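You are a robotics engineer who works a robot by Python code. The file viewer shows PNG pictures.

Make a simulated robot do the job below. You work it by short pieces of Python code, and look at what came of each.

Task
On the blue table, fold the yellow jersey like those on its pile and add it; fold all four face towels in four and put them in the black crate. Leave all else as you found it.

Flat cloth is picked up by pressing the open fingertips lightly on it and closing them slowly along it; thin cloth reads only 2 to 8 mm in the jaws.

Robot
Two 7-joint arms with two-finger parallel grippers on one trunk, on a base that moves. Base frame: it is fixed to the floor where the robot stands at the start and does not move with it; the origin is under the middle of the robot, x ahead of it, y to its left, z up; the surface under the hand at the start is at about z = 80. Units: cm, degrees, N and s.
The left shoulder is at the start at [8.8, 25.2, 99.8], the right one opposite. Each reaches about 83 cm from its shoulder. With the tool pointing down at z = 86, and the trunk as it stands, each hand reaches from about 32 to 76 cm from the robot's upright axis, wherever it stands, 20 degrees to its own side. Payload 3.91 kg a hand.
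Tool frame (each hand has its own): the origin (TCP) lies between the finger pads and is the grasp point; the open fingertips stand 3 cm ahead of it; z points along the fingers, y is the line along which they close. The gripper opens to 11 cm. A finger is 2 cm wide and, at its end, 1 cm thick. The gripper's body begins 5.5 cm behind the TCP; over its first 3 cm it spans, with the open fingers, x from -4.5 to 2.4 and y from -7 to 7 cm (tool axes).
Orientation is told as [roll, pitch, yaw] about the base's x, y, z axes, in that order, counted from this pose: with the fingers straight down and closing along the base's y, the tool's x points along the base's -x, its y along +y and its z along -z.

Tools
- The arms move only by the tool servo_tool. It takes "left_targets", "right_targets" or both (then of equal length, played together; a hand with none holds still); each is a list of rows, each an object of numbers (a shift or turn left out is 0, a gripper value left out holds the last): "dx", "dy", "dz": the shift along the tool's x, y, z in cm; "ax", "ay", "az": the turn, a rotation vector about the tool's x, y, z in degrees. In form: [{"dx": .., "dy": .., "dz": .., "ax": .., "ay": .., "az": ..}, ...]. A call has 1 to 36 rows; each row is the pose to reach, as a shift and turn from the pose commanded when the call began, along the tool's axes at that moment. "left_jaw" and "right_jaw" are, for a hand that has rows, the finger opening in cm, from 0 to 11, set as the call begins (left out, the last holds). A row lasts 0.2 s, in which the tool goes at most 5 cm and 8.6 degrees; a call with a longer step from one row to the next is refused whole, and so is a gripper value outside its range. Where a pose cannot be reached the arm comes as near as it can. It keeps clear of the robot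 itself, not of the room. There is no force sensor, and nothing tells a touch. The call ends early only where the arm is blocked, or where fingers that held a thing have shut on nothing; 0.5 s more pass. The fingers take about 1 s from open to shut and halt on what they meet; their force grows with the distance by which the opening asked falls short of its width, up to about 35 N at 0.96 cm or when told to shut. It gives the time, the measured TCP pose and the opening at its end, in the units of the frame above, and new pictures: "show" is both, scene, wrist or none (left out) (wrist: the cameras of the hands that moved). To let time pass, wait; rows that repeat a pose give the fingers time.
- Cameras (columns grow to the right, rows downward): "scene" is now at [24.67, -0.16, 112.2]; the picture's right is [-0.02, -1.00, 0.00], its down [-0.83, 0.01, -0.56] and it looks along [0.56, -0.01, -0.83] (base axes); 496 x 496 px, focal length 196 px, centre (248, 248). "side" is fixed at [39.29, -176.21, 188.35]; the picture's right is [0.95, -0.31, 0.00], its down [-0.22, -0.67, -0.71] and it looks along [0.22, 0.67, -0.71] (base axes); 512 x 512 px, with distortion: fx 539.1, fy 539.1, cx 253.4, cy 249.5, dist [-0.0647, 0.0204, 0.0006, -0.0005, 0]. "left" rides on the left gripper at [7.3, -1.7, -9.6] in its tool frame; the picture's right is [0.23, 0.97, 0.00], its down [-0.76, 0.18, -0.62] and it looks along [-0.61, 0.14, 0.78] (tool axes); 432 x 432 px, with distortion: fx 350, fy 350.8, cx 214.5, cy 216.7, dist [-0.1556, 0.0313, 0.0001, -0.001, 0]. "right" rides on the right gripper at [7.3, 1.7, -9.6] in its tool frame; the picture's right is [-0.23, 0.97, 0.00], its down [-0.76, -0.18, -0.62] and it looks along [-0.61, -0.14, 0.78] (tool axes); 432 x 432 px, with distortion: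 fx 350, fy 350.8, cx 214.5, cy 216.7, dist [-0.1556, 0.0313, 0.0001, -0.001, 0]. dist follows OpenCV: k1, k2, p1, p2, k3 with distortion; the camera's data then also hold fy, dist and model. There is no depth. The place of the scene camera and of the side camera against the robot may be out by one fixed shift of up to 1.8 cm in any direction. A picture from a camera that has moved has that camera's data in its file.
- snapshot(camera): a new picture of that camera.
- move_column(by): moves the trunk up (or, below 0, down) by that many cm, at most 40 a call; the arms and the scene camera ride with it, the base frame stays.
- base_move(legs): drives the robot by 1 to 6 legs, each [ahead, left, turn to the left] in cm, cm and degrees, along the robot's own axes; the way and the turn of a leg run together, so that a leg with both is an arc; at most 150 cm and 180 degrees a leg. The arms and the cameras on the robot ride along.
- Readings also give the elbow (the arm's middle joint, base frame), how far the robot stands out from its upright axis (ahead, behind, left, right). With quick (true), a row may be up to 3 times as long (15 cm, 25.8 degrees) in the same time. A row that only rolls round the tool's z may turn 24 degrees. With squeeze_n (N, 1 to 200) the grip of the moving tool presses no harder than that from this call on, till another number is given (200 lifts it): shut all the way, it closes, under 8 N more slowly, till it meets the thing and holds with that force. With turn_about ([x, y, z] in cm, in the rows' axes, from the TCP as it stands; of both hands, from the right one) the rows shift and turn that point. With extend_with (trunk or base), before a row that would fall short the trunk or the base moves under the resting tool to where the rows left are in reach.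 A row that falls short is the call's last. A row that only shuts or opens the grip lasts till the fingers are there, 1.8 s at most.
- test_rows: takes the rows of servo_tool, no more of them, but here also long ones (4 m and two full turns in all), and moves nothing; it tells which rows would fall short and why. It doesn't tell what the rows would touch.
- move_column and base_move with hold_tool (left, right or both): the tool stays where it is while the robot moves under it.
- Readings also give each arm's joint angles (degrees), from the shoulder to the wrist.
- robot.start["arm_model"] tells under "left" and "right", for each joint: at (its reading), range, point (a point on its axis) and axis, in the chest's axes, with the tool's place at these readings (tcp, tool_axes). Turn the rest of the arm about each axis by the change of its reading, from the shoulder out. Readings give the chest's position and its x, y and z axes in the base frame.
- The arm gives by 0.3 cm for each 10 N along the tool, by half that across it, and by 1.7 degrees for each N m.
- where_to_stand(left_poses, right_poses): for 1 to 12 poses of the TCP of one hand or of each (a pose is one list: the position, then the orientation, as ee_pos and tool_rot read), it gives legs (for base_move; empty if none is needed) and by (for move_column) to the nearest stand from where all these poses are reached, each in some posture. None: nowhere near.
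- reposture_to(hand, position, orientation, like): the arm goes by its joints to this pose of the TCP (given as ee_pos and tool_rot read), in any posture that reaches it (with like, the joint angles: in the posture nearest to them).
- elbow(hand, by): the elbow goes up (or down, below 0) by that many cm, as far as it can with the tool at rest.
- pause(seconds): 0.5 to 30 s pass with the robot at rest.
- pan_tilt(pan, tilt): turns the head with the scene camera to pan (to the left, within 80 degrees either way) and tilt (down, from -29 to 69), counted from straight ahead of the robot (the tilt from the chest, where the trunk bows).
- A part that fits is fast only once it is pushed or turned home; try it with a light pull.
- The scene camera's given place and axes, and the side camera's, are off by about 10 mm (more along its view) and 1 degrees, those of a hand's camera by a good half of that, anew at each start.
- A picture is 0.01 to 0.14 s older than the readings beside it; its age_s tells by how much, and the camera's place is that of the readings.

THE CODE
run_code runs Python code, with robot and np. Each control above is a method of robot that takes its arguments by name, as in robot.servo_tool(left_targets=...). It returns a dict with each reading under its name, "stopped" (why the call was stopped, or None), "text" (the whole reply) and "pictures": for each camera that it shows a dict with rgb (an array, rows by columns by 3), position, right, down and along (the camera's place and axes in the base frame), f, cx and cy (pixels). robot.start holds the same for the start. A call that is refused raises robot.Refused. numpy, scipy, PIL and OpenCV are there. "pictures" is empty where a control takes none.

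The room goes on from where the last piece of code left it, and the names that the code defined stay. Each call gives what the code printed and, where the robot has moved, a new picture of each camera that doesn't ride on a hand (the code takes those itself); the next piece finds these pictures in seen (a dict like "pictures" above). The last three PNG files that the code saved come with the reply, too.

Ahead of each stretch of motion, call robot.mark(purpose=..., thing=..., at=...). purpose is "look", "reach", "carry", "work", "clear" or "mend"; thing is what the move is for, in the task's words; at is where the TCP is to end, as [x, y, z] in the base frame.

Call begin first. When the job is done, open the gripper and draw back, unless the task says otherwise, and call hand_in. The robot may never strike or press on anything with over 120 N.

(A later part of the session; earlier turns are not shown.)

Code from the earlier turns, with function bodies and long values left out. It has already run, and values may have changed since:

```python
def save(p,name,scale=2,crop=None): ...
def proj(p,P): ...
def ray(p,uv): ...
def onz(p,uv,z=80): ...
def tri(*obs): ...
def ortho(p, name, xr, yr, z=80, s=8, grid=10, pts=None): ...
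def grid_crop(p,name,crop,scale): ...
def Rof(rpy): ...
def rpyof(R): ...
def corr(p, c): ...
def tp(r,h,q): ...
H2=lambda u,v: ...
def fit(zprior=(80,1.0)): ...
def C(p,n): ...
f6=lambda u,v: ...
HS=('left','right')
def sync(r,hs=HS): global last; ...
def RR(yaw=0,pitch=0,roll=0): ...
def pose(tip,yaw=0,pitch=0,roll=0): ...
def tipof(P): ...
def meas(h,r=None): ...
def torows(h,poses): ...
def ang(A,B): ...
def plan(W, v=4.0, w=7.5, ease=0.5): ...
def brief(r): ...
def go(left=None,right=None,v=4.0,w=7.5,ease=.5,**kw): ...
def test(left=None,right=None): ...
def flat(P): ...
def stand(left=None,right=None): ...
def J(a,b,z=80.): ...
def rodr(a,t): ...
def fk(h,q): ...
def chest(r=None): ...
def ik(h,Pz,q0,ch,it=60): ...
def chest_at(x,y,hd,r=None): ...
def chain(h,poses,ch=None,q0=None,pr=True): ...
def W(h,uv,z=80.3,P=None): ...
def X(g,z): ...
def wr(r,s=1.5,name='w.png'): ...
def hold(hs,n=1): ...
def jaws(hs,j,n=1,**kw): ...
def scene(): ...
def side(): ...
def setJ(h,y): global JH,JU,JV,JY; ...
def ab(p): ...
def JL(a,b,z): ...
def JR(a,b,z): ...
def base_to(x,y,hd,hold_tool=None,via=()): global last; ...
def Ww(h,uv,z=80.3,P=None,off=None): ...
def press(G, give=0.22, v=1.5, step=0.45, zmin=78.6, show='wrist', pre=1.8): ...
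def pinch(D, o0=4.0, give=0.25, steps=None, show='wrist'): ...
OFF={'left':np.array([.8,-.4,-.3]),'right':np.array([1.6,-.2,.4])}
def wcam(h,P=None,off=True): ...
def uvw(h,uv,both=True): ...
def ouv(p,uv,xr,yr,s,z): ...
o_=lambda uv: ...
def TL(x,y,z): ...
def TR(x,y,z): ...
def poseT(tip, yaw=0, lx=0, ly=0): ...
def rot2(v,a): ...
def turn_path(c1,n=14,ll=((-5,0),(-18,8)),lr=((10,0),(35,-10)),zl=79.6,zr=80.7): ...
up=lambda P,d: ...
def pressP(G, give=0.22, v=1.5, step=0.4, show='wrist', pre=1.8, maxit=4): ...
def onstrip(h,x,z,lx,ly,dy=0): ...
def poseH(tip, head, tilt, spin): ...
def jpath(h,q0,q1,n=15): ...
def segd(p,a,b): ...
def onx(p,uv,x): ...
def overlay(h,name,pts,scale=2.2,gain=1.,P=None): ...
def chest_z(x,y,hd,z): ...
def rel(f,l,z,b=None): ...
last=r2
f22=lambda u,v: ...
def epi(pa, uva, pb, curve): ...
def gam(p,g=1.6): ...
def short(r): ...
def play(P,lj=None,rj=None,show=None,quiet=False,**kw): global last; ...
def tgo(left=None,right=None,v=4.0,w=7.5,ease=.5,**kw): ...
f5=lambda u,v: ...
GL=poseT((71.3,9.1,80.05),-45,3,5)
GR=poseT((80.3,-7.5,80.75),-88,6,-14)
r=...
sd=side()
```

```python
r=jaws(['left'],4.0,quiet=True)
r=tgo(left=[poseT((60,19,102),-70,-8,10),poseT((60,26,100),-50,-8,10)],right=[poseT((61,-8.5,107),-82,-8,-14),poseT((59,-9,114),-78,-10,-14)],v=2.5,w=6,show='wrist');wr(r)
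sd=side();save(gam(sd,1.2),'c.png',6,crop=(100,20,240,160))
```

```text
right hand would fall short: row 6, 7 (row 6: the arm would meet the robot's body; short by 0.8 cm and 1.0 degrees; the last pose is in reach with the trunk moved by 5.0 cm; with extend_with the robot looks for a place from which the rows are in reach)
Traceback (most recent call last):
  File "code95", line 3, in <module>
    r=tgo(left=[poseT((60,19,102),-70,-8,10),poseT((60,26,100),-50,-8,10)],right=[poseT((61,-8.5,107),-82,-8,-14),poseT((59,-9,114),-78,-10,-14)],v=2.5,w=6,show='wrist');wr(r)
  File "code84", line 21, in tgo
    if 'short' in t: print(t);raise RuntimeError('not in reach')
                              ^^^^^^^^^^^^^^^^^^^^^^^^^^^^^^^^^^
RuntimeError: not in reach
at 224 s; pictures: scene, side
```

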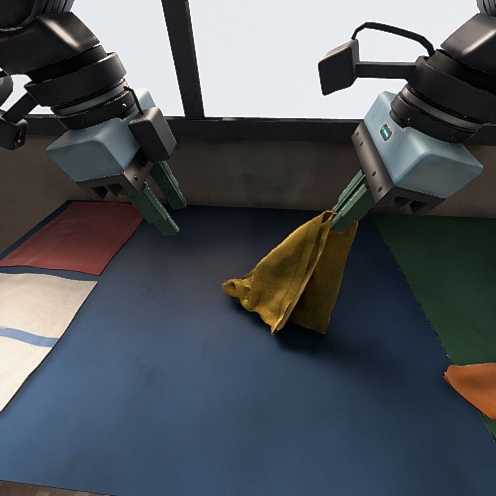

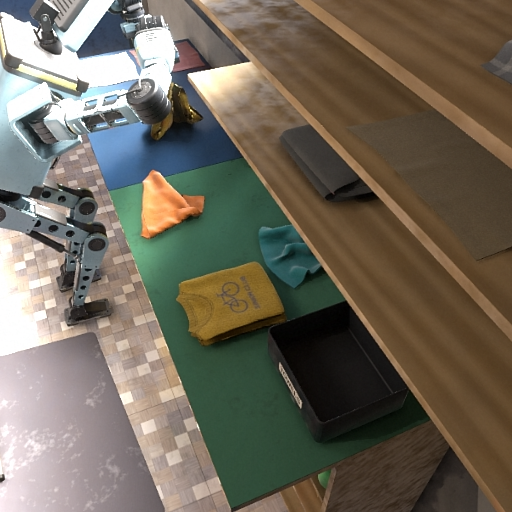

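```python
s=scene();save(gam(s,1.6),'b.png',6,crop=(205,185,375,350));sd=side();save(gam(sd,1.2),'c.png',9,crop=(130,65,230,155))
r_={'pictures':{h:robot.snapshot(camera=h)['pictures'][h] for h in HS}};wr(r_)
```

```text
at 225 s; pictures: b.png, c.png, w.png
```

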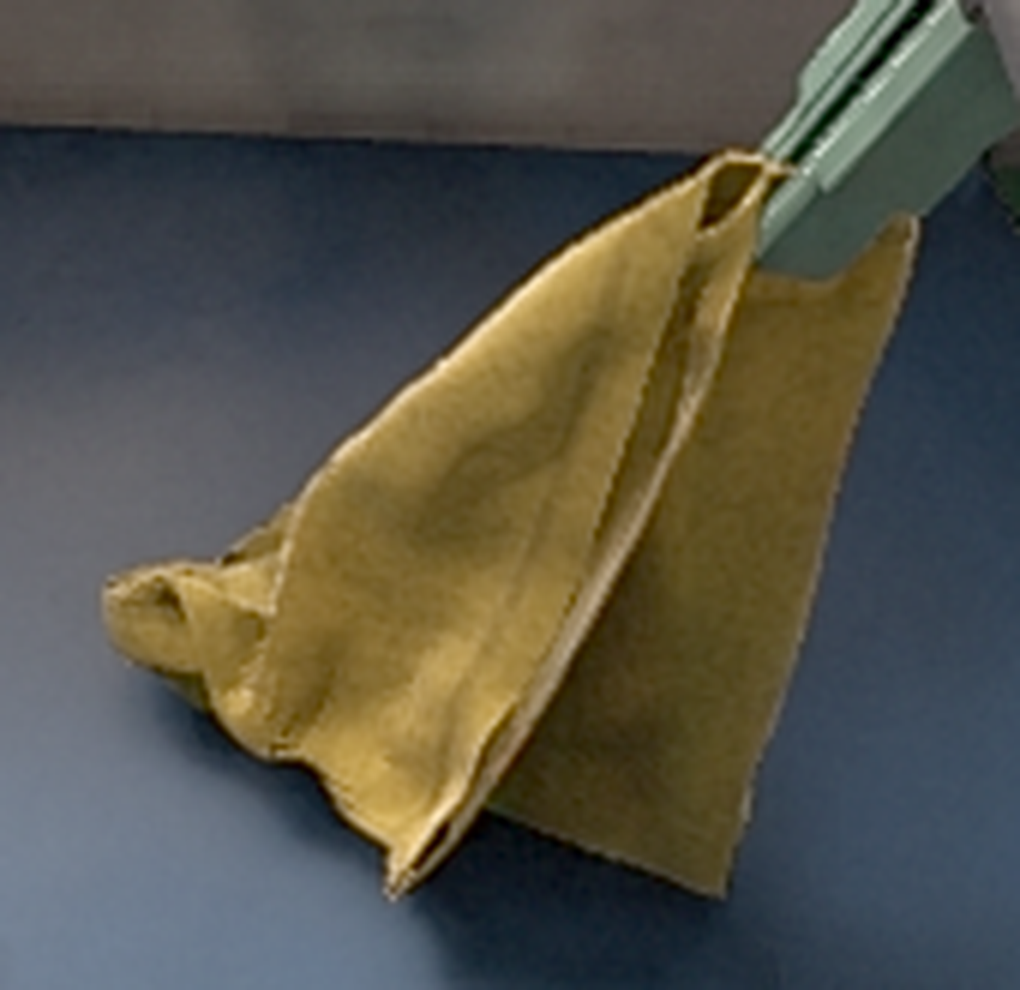

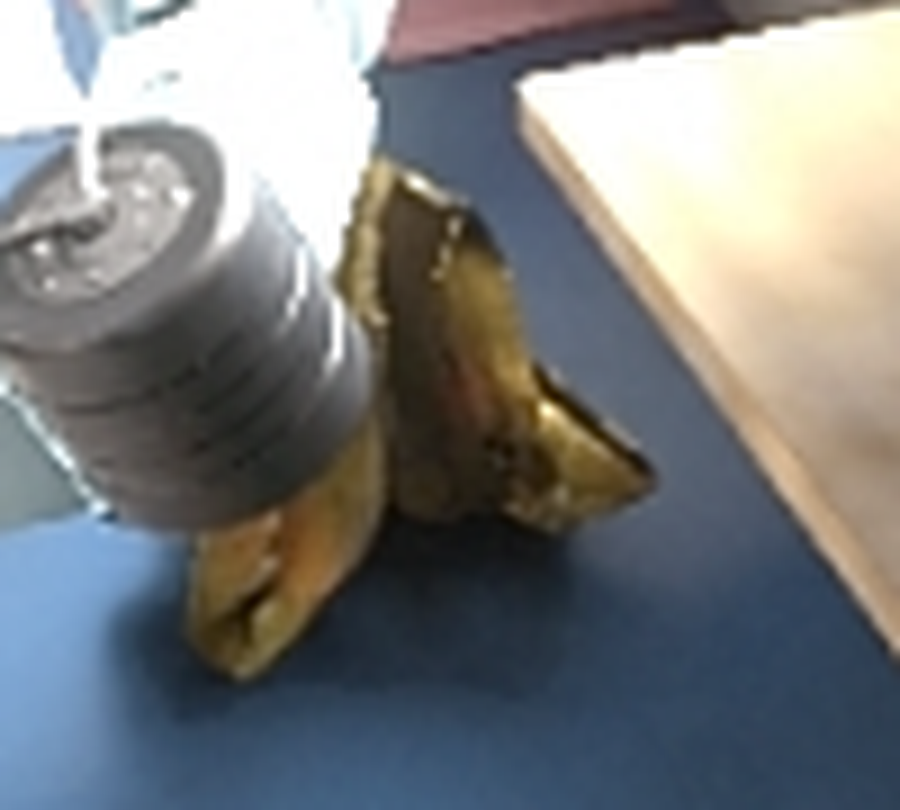

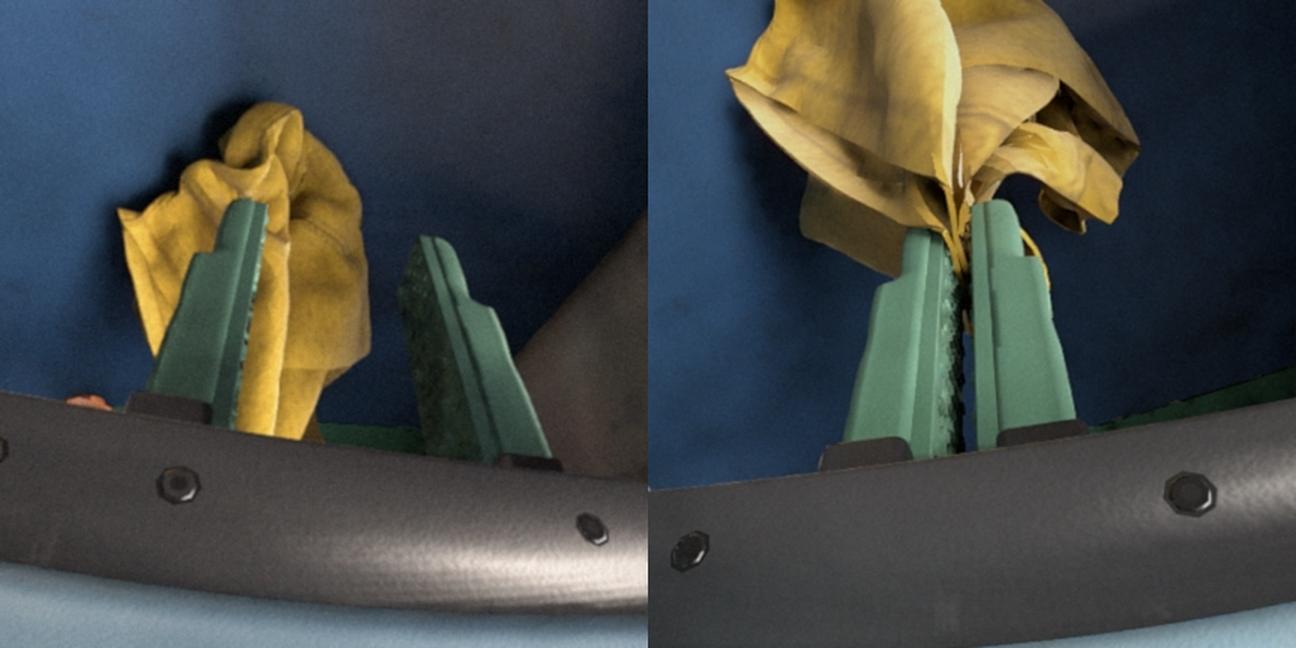

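```python
print(brief(last)); print({k:last[k] for k in last if 'joint' in k})
S=scene();Sd=side()
save(gam(S,1.2),'s.png',2)
save(Sd,'sd.png',2)
PW={h:robot.snapshot(camera=h)['pictures'][h] for h in HS}
save(np.hstack([PW[h]['rgb'] for h in HS]),'w.png',1.5)
```

```text
t=223.7 stopped=None base=[15.0, -3.15, 4.9]
 left tip [ 60.93  12.94 100.  ] rot [6.8, -11.0, -82.5] open 3.99  tcp-cmd [-0.08 -0.06 -0.01]
 right tip [ 64.02  -8.48 100.45] rot [9.4, 13.0, -83.9] open 0.48  tcp-cmd [ 0.01  0.03 -0.05]
{'left_joint angles': [139.0, 38.4, -76.0, 110.3, 105.5, -95.0, -11.4], 'right_joint angles': [143.2, 36.6, -81.2, 108.7, 106.0, -88.7, 165.5], "left joints allow a turn about the tool's z of": [160.0, -190.0]}
at 225 s; pictures: s.png, sd.png, w.png
```

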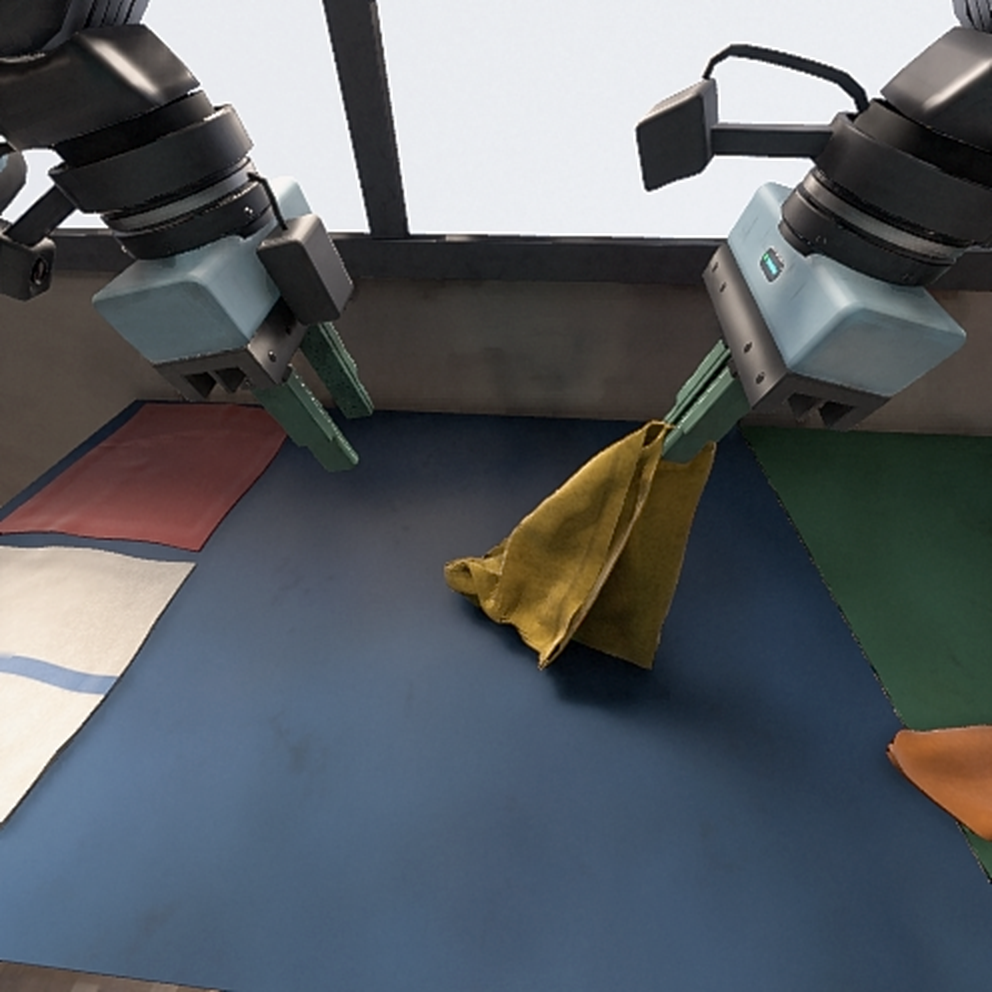

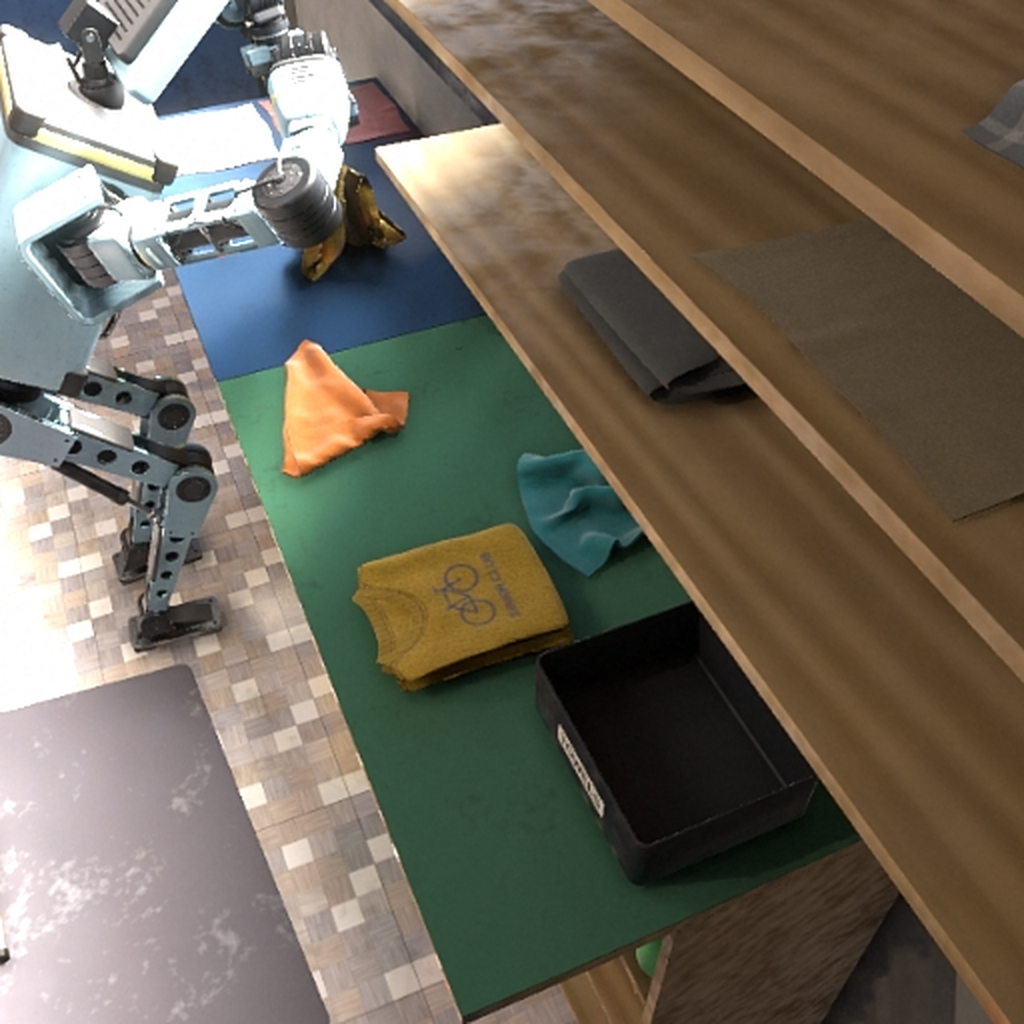

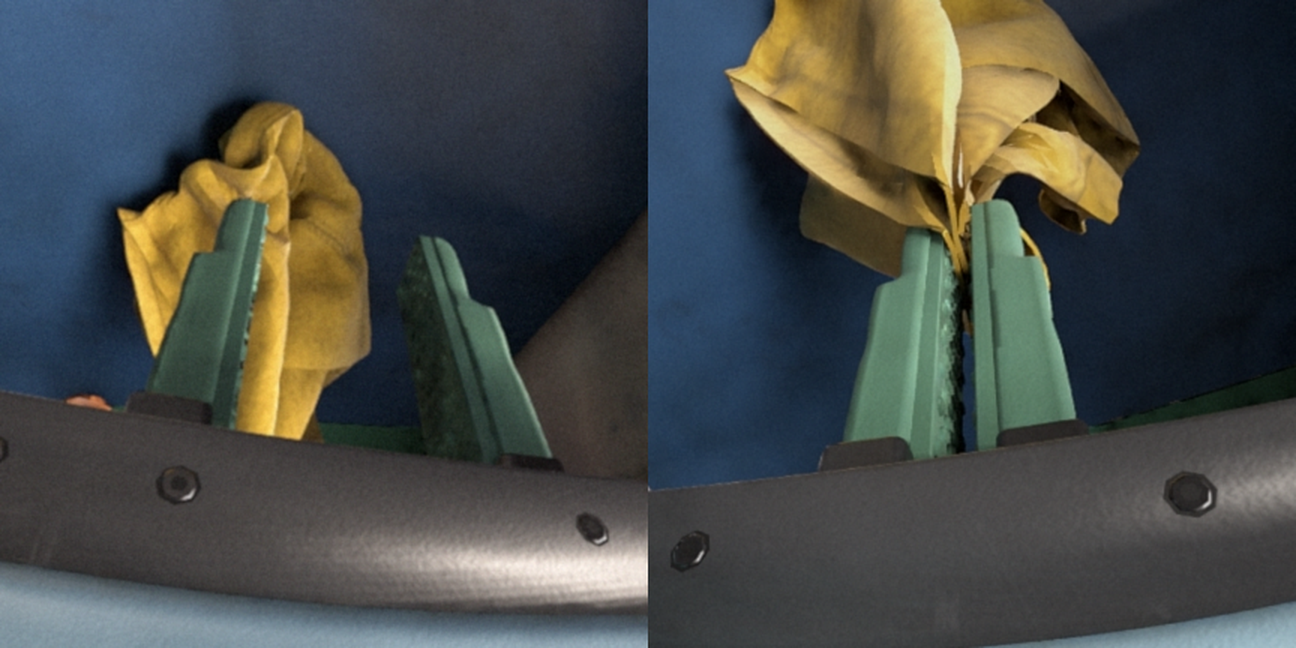

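```python
L=wcam('left',PW);Rr=wcam('right',PW)
grid_crop(dict(rgb=gam(S,1.5)),'a.png',(210,195,370,345),6)
grid_crop(dict(rgb=gam(Rr,1.2)),'b.png',(40,0,340,220),4)
grid_crop(dict(rgb=gam(Sd,1.4)),'c.png',(135,70,215,150),10)
f=lambda uv,o=0:((uv[0]-o+.5)/1.5-.5,(uv[1]+.5)/1.5-.5)
print(tri((S,(271,334)),(L,f((119,209))),(Rr,f((725,72),648))))
Xc=tri((S,(271,334)),(L,f((119,209))),(Rr,f((725,72),648)))[0]
print(proj(Sd,Xc), OFF)
```

```text
(array([52.63779629, -1.63786075, 83.35095813]), [0.28970444744861207, 0.12533781106305258, 0.25663177814552296])
[140.50527335 120.46108769] {'left': array([ 0.8, -0.4, -0.3]), 'right': array([ 1.6, -0.2,  0.4])}
at 225 s; pictures: a.png, b.png, c.png
```

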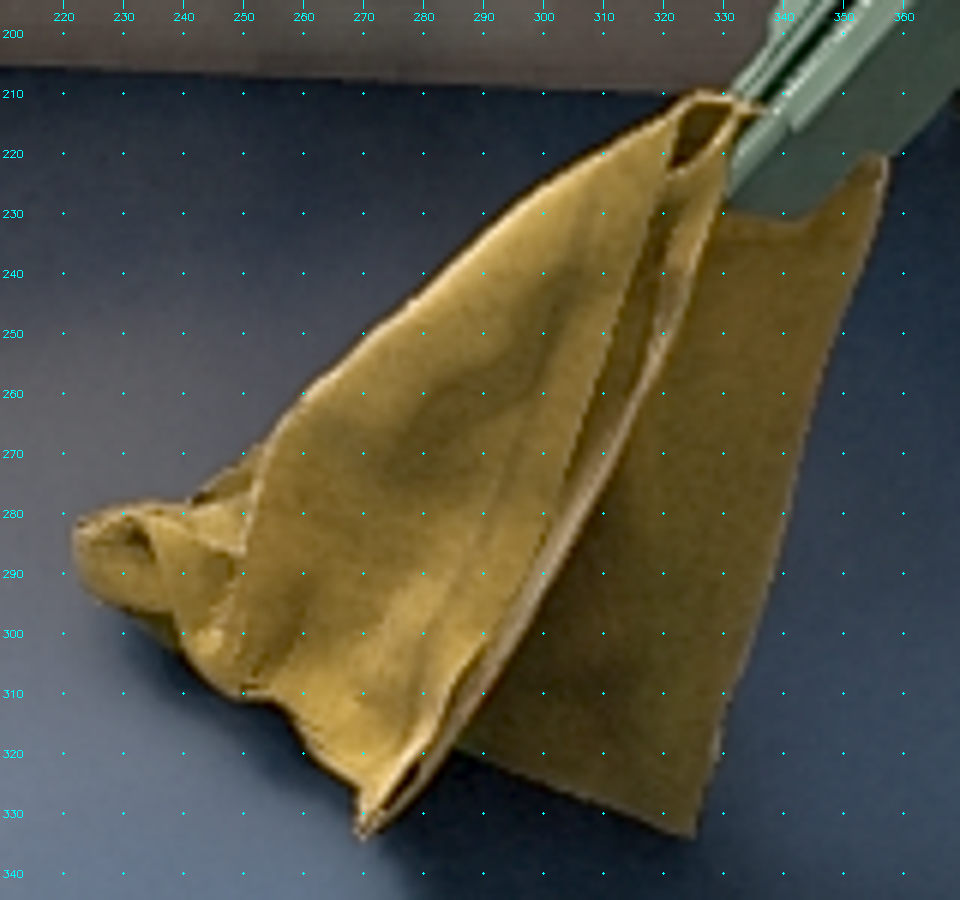

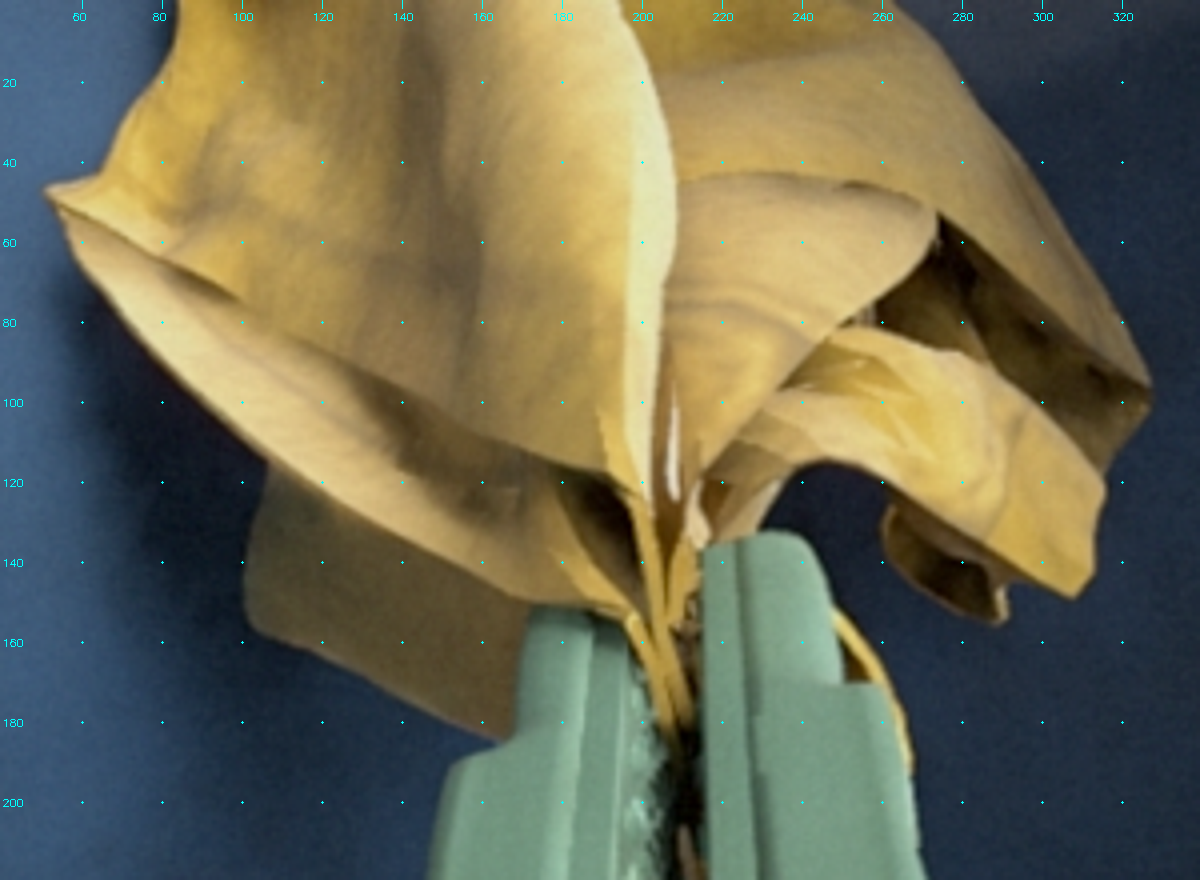

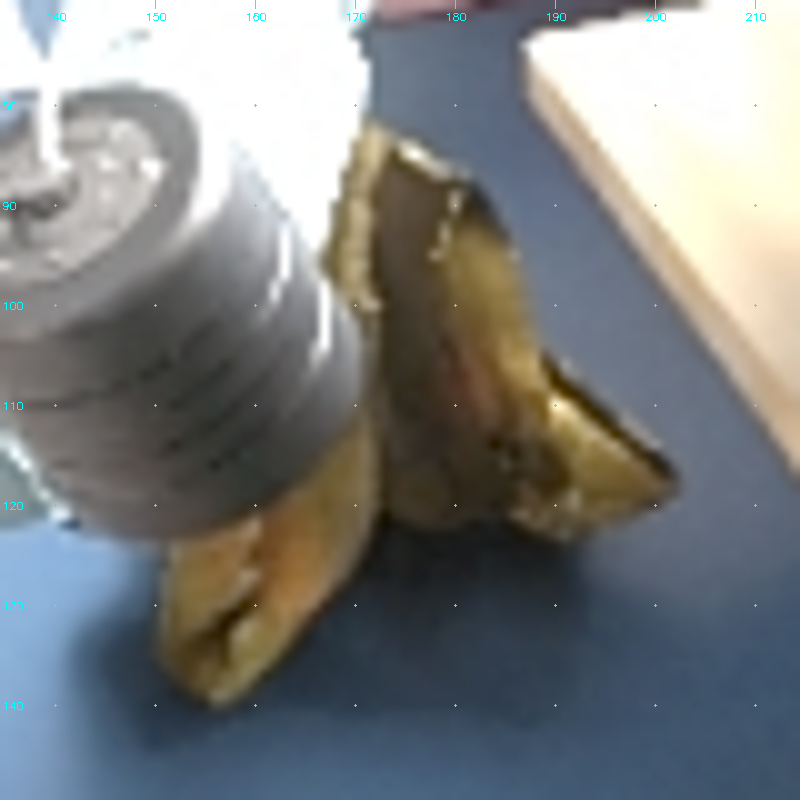

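```python
# points on hem edge and seam
def epi(pa,uv,pb,zs):
    return [(round(z,1),onz(pa,uv,z).round(1),proj(pb,onz(pa,uv,z)).round(0)) for z in zs]
for uv in [(283,319),(295,299),(261,317),(250,308)]:
    print(uv)
    for z,Xp,u in epi(S,uv,Rr,np.arange(81,94,2.)): print('  ',z,Xp,u,proj(L,Xp).round(0))
grid_crop(dict(rgb=gam(L,1.2)),'b.png',(60,50,270,300),4)
for hd,tl,ly in [(5,35,0),(5,35,10),(5,25,10)]:
    G=poseT((54.8,-2.0,83.5),hd,-tl,ly)
    print(hd,tl,ly,test(left=[poseT((52,2,92),hd,-tl,ly),G]))
```

```text
(283, 319)
   81.0 [56.6 -4.  81. ] [113.  71.] [117. 151.]
   83.0 [55.7 -3.8 83. ] [98. 71.] [106. 160.]
   85.0 [54.8 -3.6 85. ] [81. 71.] [ 95. 170.]
   87.0 [53.9 -3.4 87. ] [61. 71.] [ 83. 181.]
   89.0 [53.1 -3.2 89. ] [38. 71.] [ 70. 194.]
   91.0 [52.2 -3.  91. ] [11. 72.] [ 55. 207.]
   93.0 [51.3 -2.8 93. ] [-20.  72.] [ 39. 222.]
(295, 299)
   81.0 [61.2 -6.3 81. ] [171.  87.] [153. 174.]
   83.0 [60.1 -5.9 83. ] [156.  87.] [143. 182.]
   85.0 [58.9 -5.6 85. ] [140.  87.] [132. 191.]
   87.0 [57.8 -5.3 87. ] [120.  87.] [120. 202.]
   89.0 [56.7 -5.  89. ] [98. 86.] [107. 213.]
   91.0 [55.5 -4.6 91. ] [72. 87.] [ 92. 225.]
   93.0 [54.4 -4.3 93. ] [40. 87.] [ 76. 239.]
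(261, 317)
   81.0 [56.3  0.1 81. ] [99. 21.] [121. 120.]
   83.0 [55.4  0.1 83. ] [83. 21.] [109. 130.]
   85.0 [54.5  0.1 85. ] [65. 20.] [ 97. 141.]
   87.0 [53.7  0.1 87. ] [44. 20.] [ 84. 154.]
   89.0 [52.8  0.  89. ] [21. 20.] [ 69. 168.]
   91.0 [52.  0. 91.] [-7. 20.] [ 54. 183.]
   93.0 [51.1  0.  93. ] [-39.  20.] [ 36. 200.]
(250, 308)
   81.0 [57.7  2.5 81. ] [110. -12.] [140. 104.]
   83.0 [56.8  2.4 83. ] [ 94. -13.] [129. 114.]
   85.0 [55.8  2.2 85. ] [ 76. -14.] [115. 127.]
   87.0 [54.9  2.1 87. ] [ 55. -14.] [101. 139.]
   89.0 [54.   1.9 89. ] [ 30. -15.] [ 86. 154.]
   91.0 [53.   1.8 91. ] [  2. -16.] [ 68. 170.]
   93.0 [52.1  1.6 93. ] [ 3.4864e+04 -1.6000e+01] [ 50. 188.]
5 35 0 left hand would fall short: row 1, 2 (row 1: the arm would meet the robot's body; short by 1.4 cm and 7.0 degrees; another posture of the arm reaches the last pose; with extend_with the robot looks for a place from which the rows are in reach)
5 35 10 left hand would fall short: row 1, 2 (row 1: the arm would meet the robot's body; short by 1.2 cm and 6.0 degrees; another posture of the arm reaches the last pose; with extend_with the robot looks for a place from which the rows are in reach)
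5 25 10 every row is in reach
at 225 s; pictures: scene, side, b.png
```

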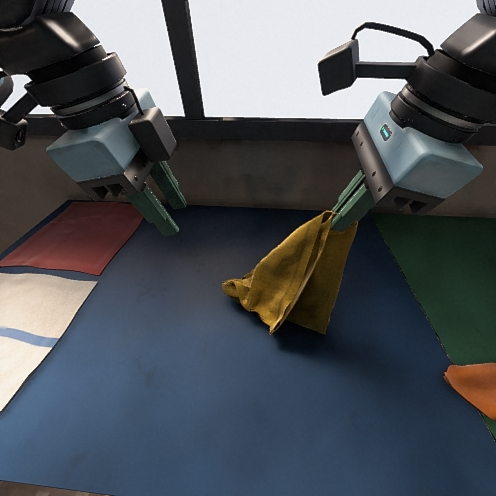

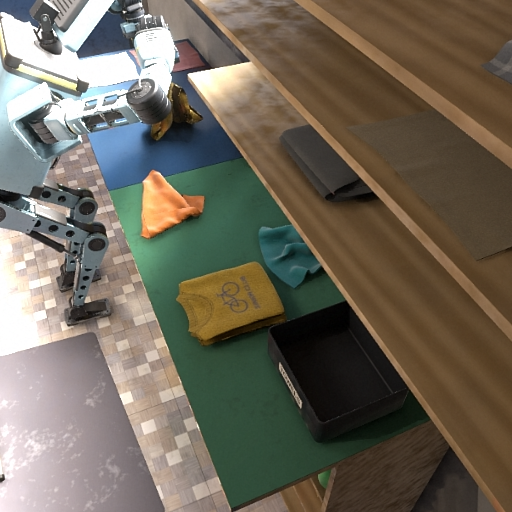

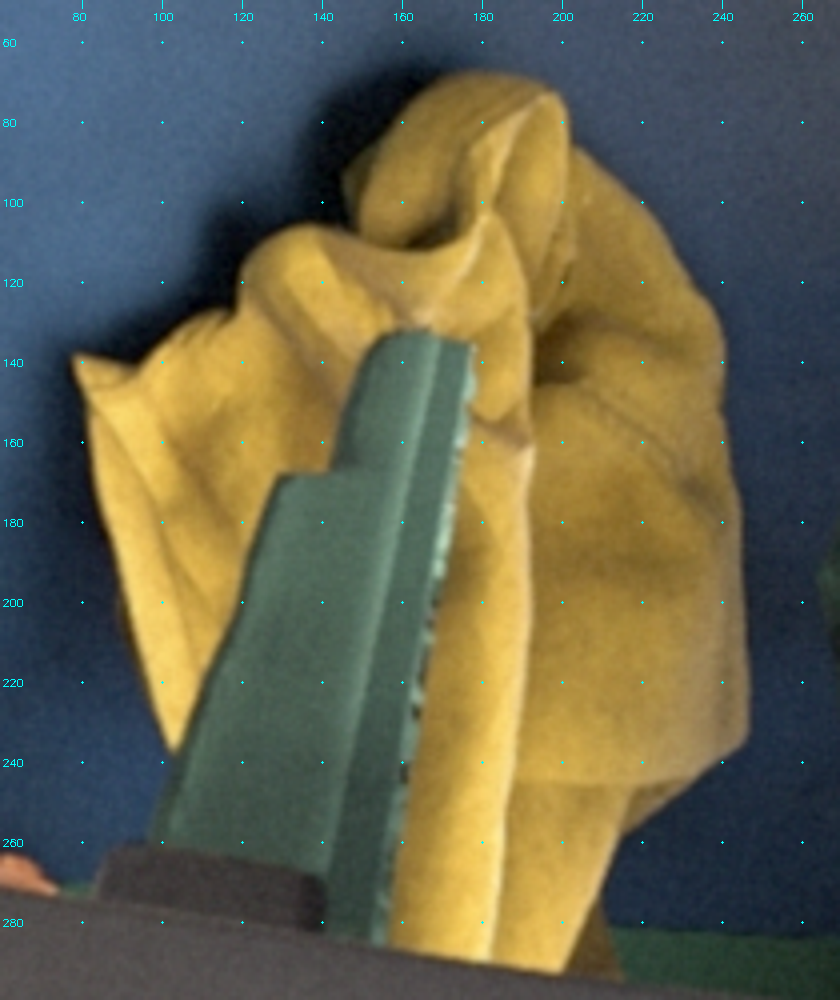

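```python
robot.mark(purpose="mend",thing="yellow jersey",at=[53.5,-2,83])
GL=poseT((53.5,-1.0,89.5),-50,-8,6)
GR=poseT((62,-15.5,93.5),-85,-8,-16)
r=tgo(left=GL,right=GR,show='wrist',lj=4.5);wr(r)
S=scene();grid_crop(dict(rgb=gam(S,1.5)),'a.png',(200,200,400,360),5)
```

```text
t=226.6 stopped=None base=[15.0, -3.15, 4.9]
 left tip [53.44 -1.08 89.48] rot [2.4, -9.9, -50.2] open 4.49  tcp-cmd [-0.07 -0.07 -0.02]
 right tip [ 62.01 -15.45  93.52] rot [9.7, 15.2, -83.4] open 0.48  tcp-cmd [0.01 0.04 0.02]
at 227 s; pictures: scene, side, w.png, a.png
```

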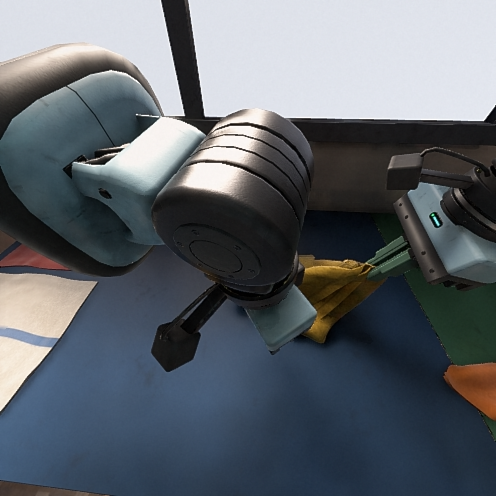

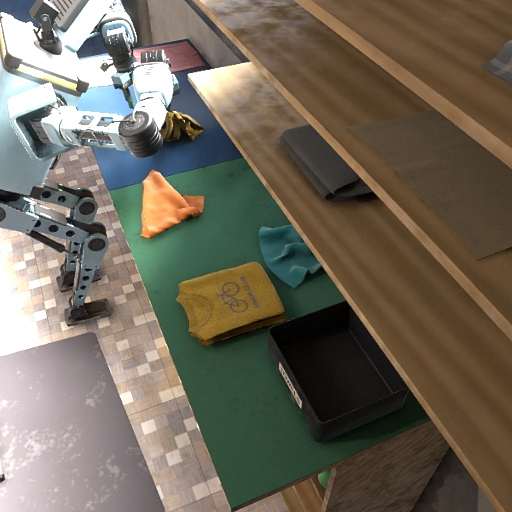

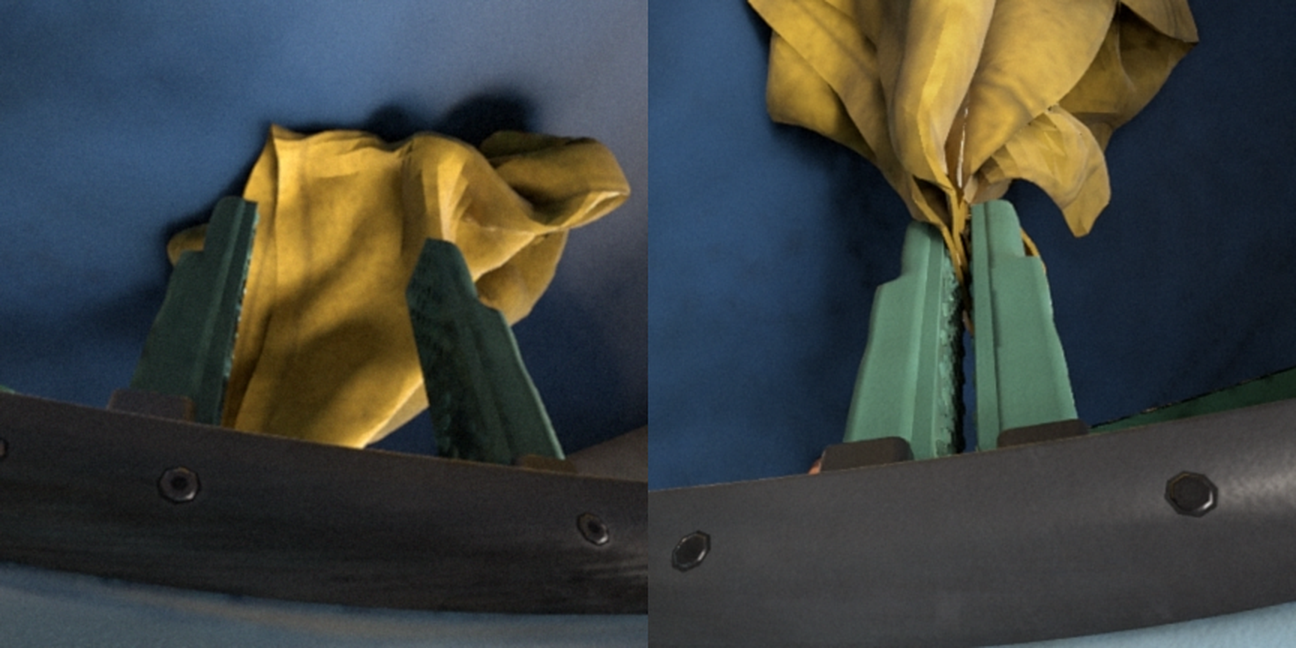

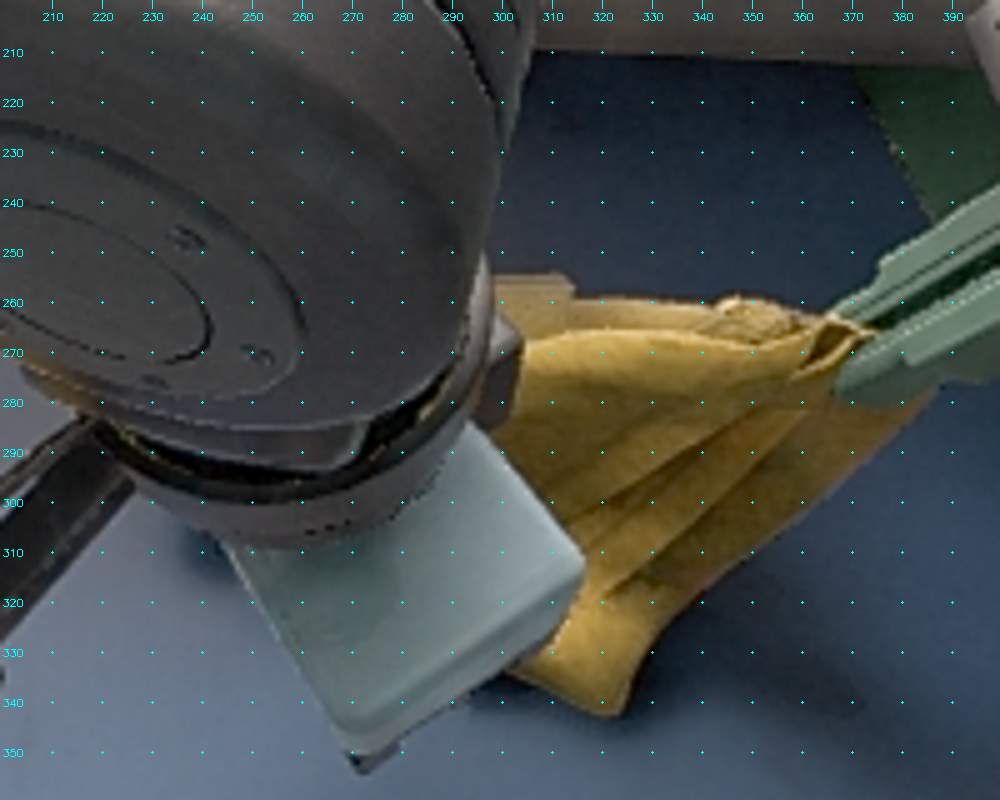

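```python
for z in (80.3,81.3,82.3,83.3):
    print(z,[Ww('left',uv,z).round(1) for uv in [(272,124),(245,195),(225,420),(360,130),(410,137)]])
print(Ww('left',(170,245),80.5),onz(S,(323,342),80.5),onz(S,(300,333),80.5))
ortho(wcam('left',off=False),'o.png',(45,66),(-14,7),z=81.5,s=40,grid=2)
```

```text
80.3 [array([52.8, -3.6, 80.3]), array([54.8, -6.9, 80.3]), array([ 68.3, -21.8,  80.3]), array([55.3, -0.9, 80.3]), array([56.8,  0.6, 80.3])]
81.3 [array([52.5, -3.2, 81.3]), array([54.3, -6.4, 81.3]), array([ 67.2, -20.5,  81.3]), array([54.8, -0.6, 81.3]), array([56.2,  0.8, 81.3])]
82.3 [array([52.1, -2.8, 82.3]), array([53.9, -5.8, 82.3]), array([ 66.1, -19.2,  82.3]), array([54.3, -0.4, 82.3]), array([55.7,  1. , 82.3])]
83.3 [array([51.8, -2.4, 83.3]), array([53.4, -5.2, 83.3]), array([ 64.9, -17.9,  83.3]), array([53.8, -0.1, 83.3]), array([55.1,  1.2, 83.3])]
[ 54.54040331 -11.79730887  80.5       ] [ 53.76811359 -11.34718124  80.5       ] [54.67221125 -7.31941897 80.5       ]
at 227 s; pictures: o.png
```

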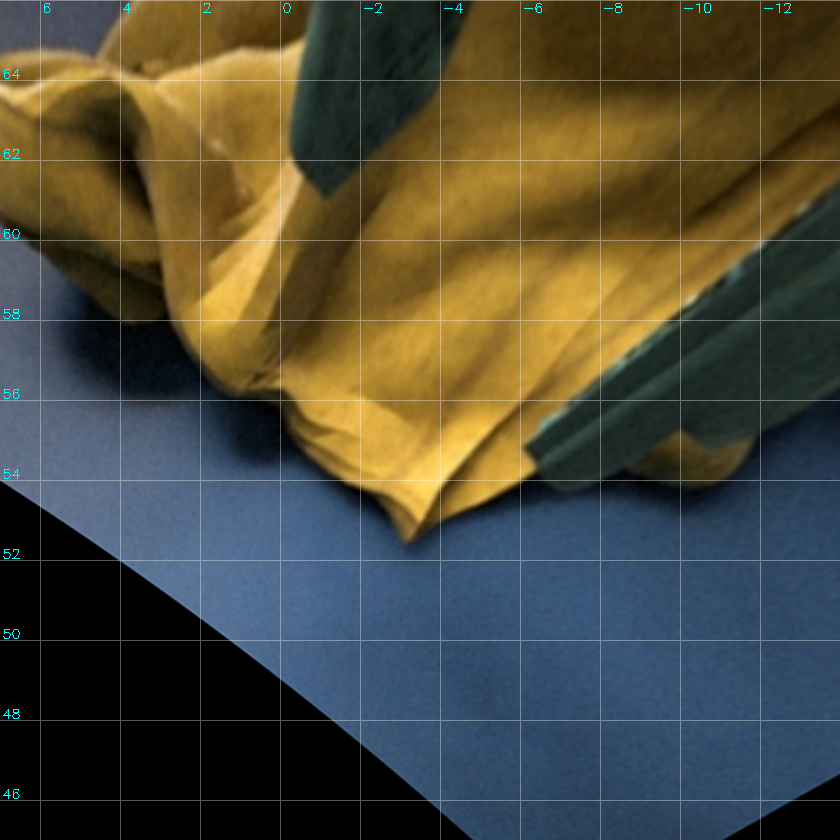

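```python
robot.mark(purpose="mend",thing="yellow jersey",at=[53.7,-4.7,83])
G=poseT((53.7,-4.7,79.93),-56,-4.5,-3)
go(left=up(G,3.0),lj=3.8,quiet=True)
r=pressP({'left':G},pre=1.0);im0=r['pictures']['left']['rgb']
save(im0,'w.png',2)
```

```text
t=228.7 stopped=None base=[15.0, -3.14, 4.9]
 left tip [53.67 -4.8  80.1 ] rot [5.5, -0.4, -56.0] open 3.75  tcp-cmd [-0.04 -0.08  0.39]
 right tip [ 61.97 -15.41  93.56] rot [9.6, 15.2, -83.4] open 0.48  tcp-cmd [-0.03  0.08  0.06]
at 229 s; pictures: scene, side, w.png
```

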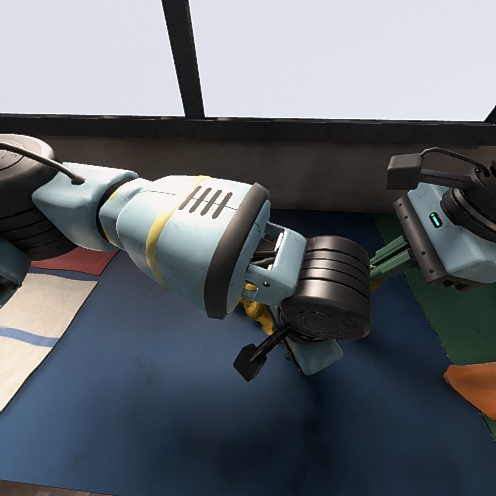

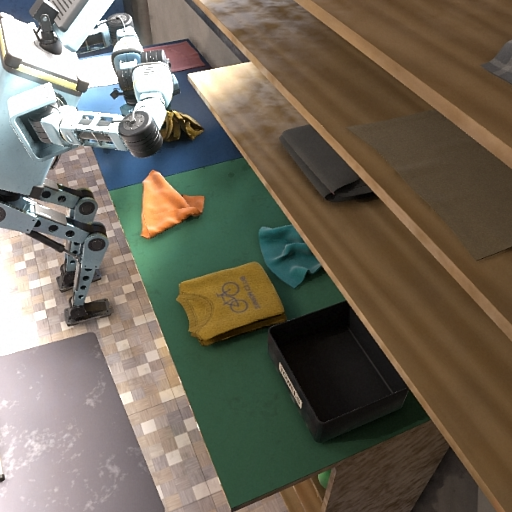

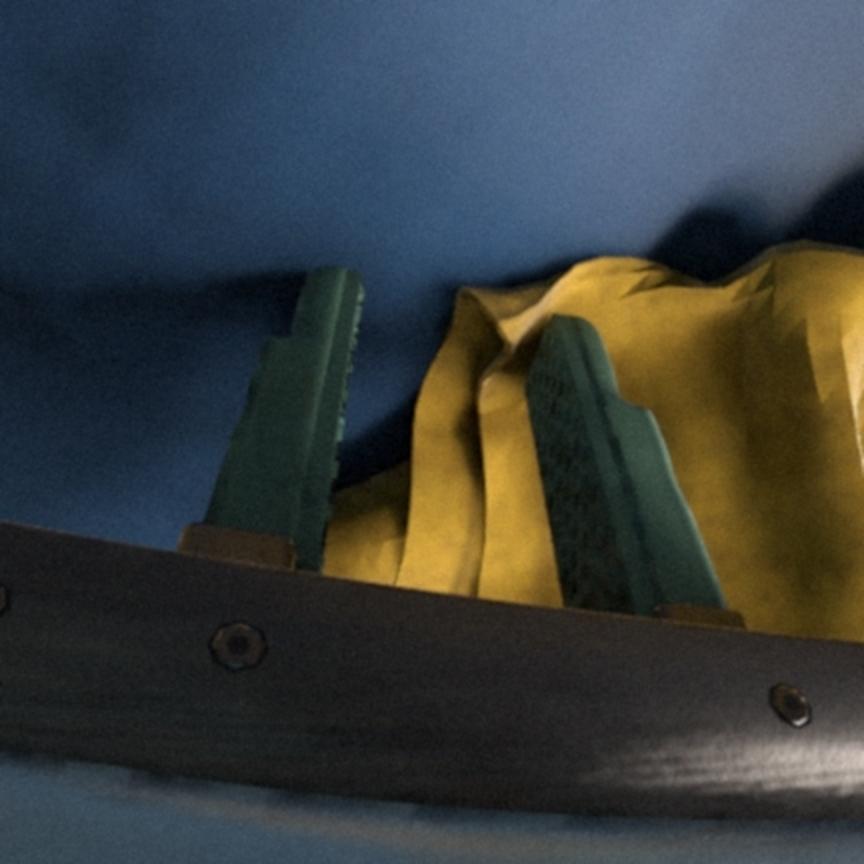

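```python
r=pinch({'left':1.3*np.array([.83,.56])},o0=3.8,give=.35);im0=r['pictures']['left']['rgb']
r=go(left=poseT((55,0,88),-62,-6,4),show='wrist')
save(np.hstack([im0,r['pictures']['left']['rgb']]),'w.png',1.5)
```

```text
t=231.5 stopped=None base=[15.0, -3.15, 4.9]
 left tip [54.7  -4.09 79.98] rot [5.4, -0.3, -56.3] open 0.33  tcp-cmd [-0.08 -0.1   0.23]
 right tip [ 61.99 -15.44  93.53] rot [9.6, 15.2, -83.4] open 0.48  tcp-cmd [-0.01  0.05  0.03]
t=232.8 stopped=None base=[14.99, -3.15, 4.9]
 left tip [ 5.495e+01 -6.000e-02  8.803e+01] rot [3.5, -6.6, -62.3] open 0.30  tcp-cmd [-0.06 -0.05  0.02]
 right tip [ 62.02 -15.46  93.51] rot [9.6, 15.2, -83.5] open 0.48  tcp-cmd [0.02 0.03 0.01]
at 233 s; pictures: scene, side, w.png
```

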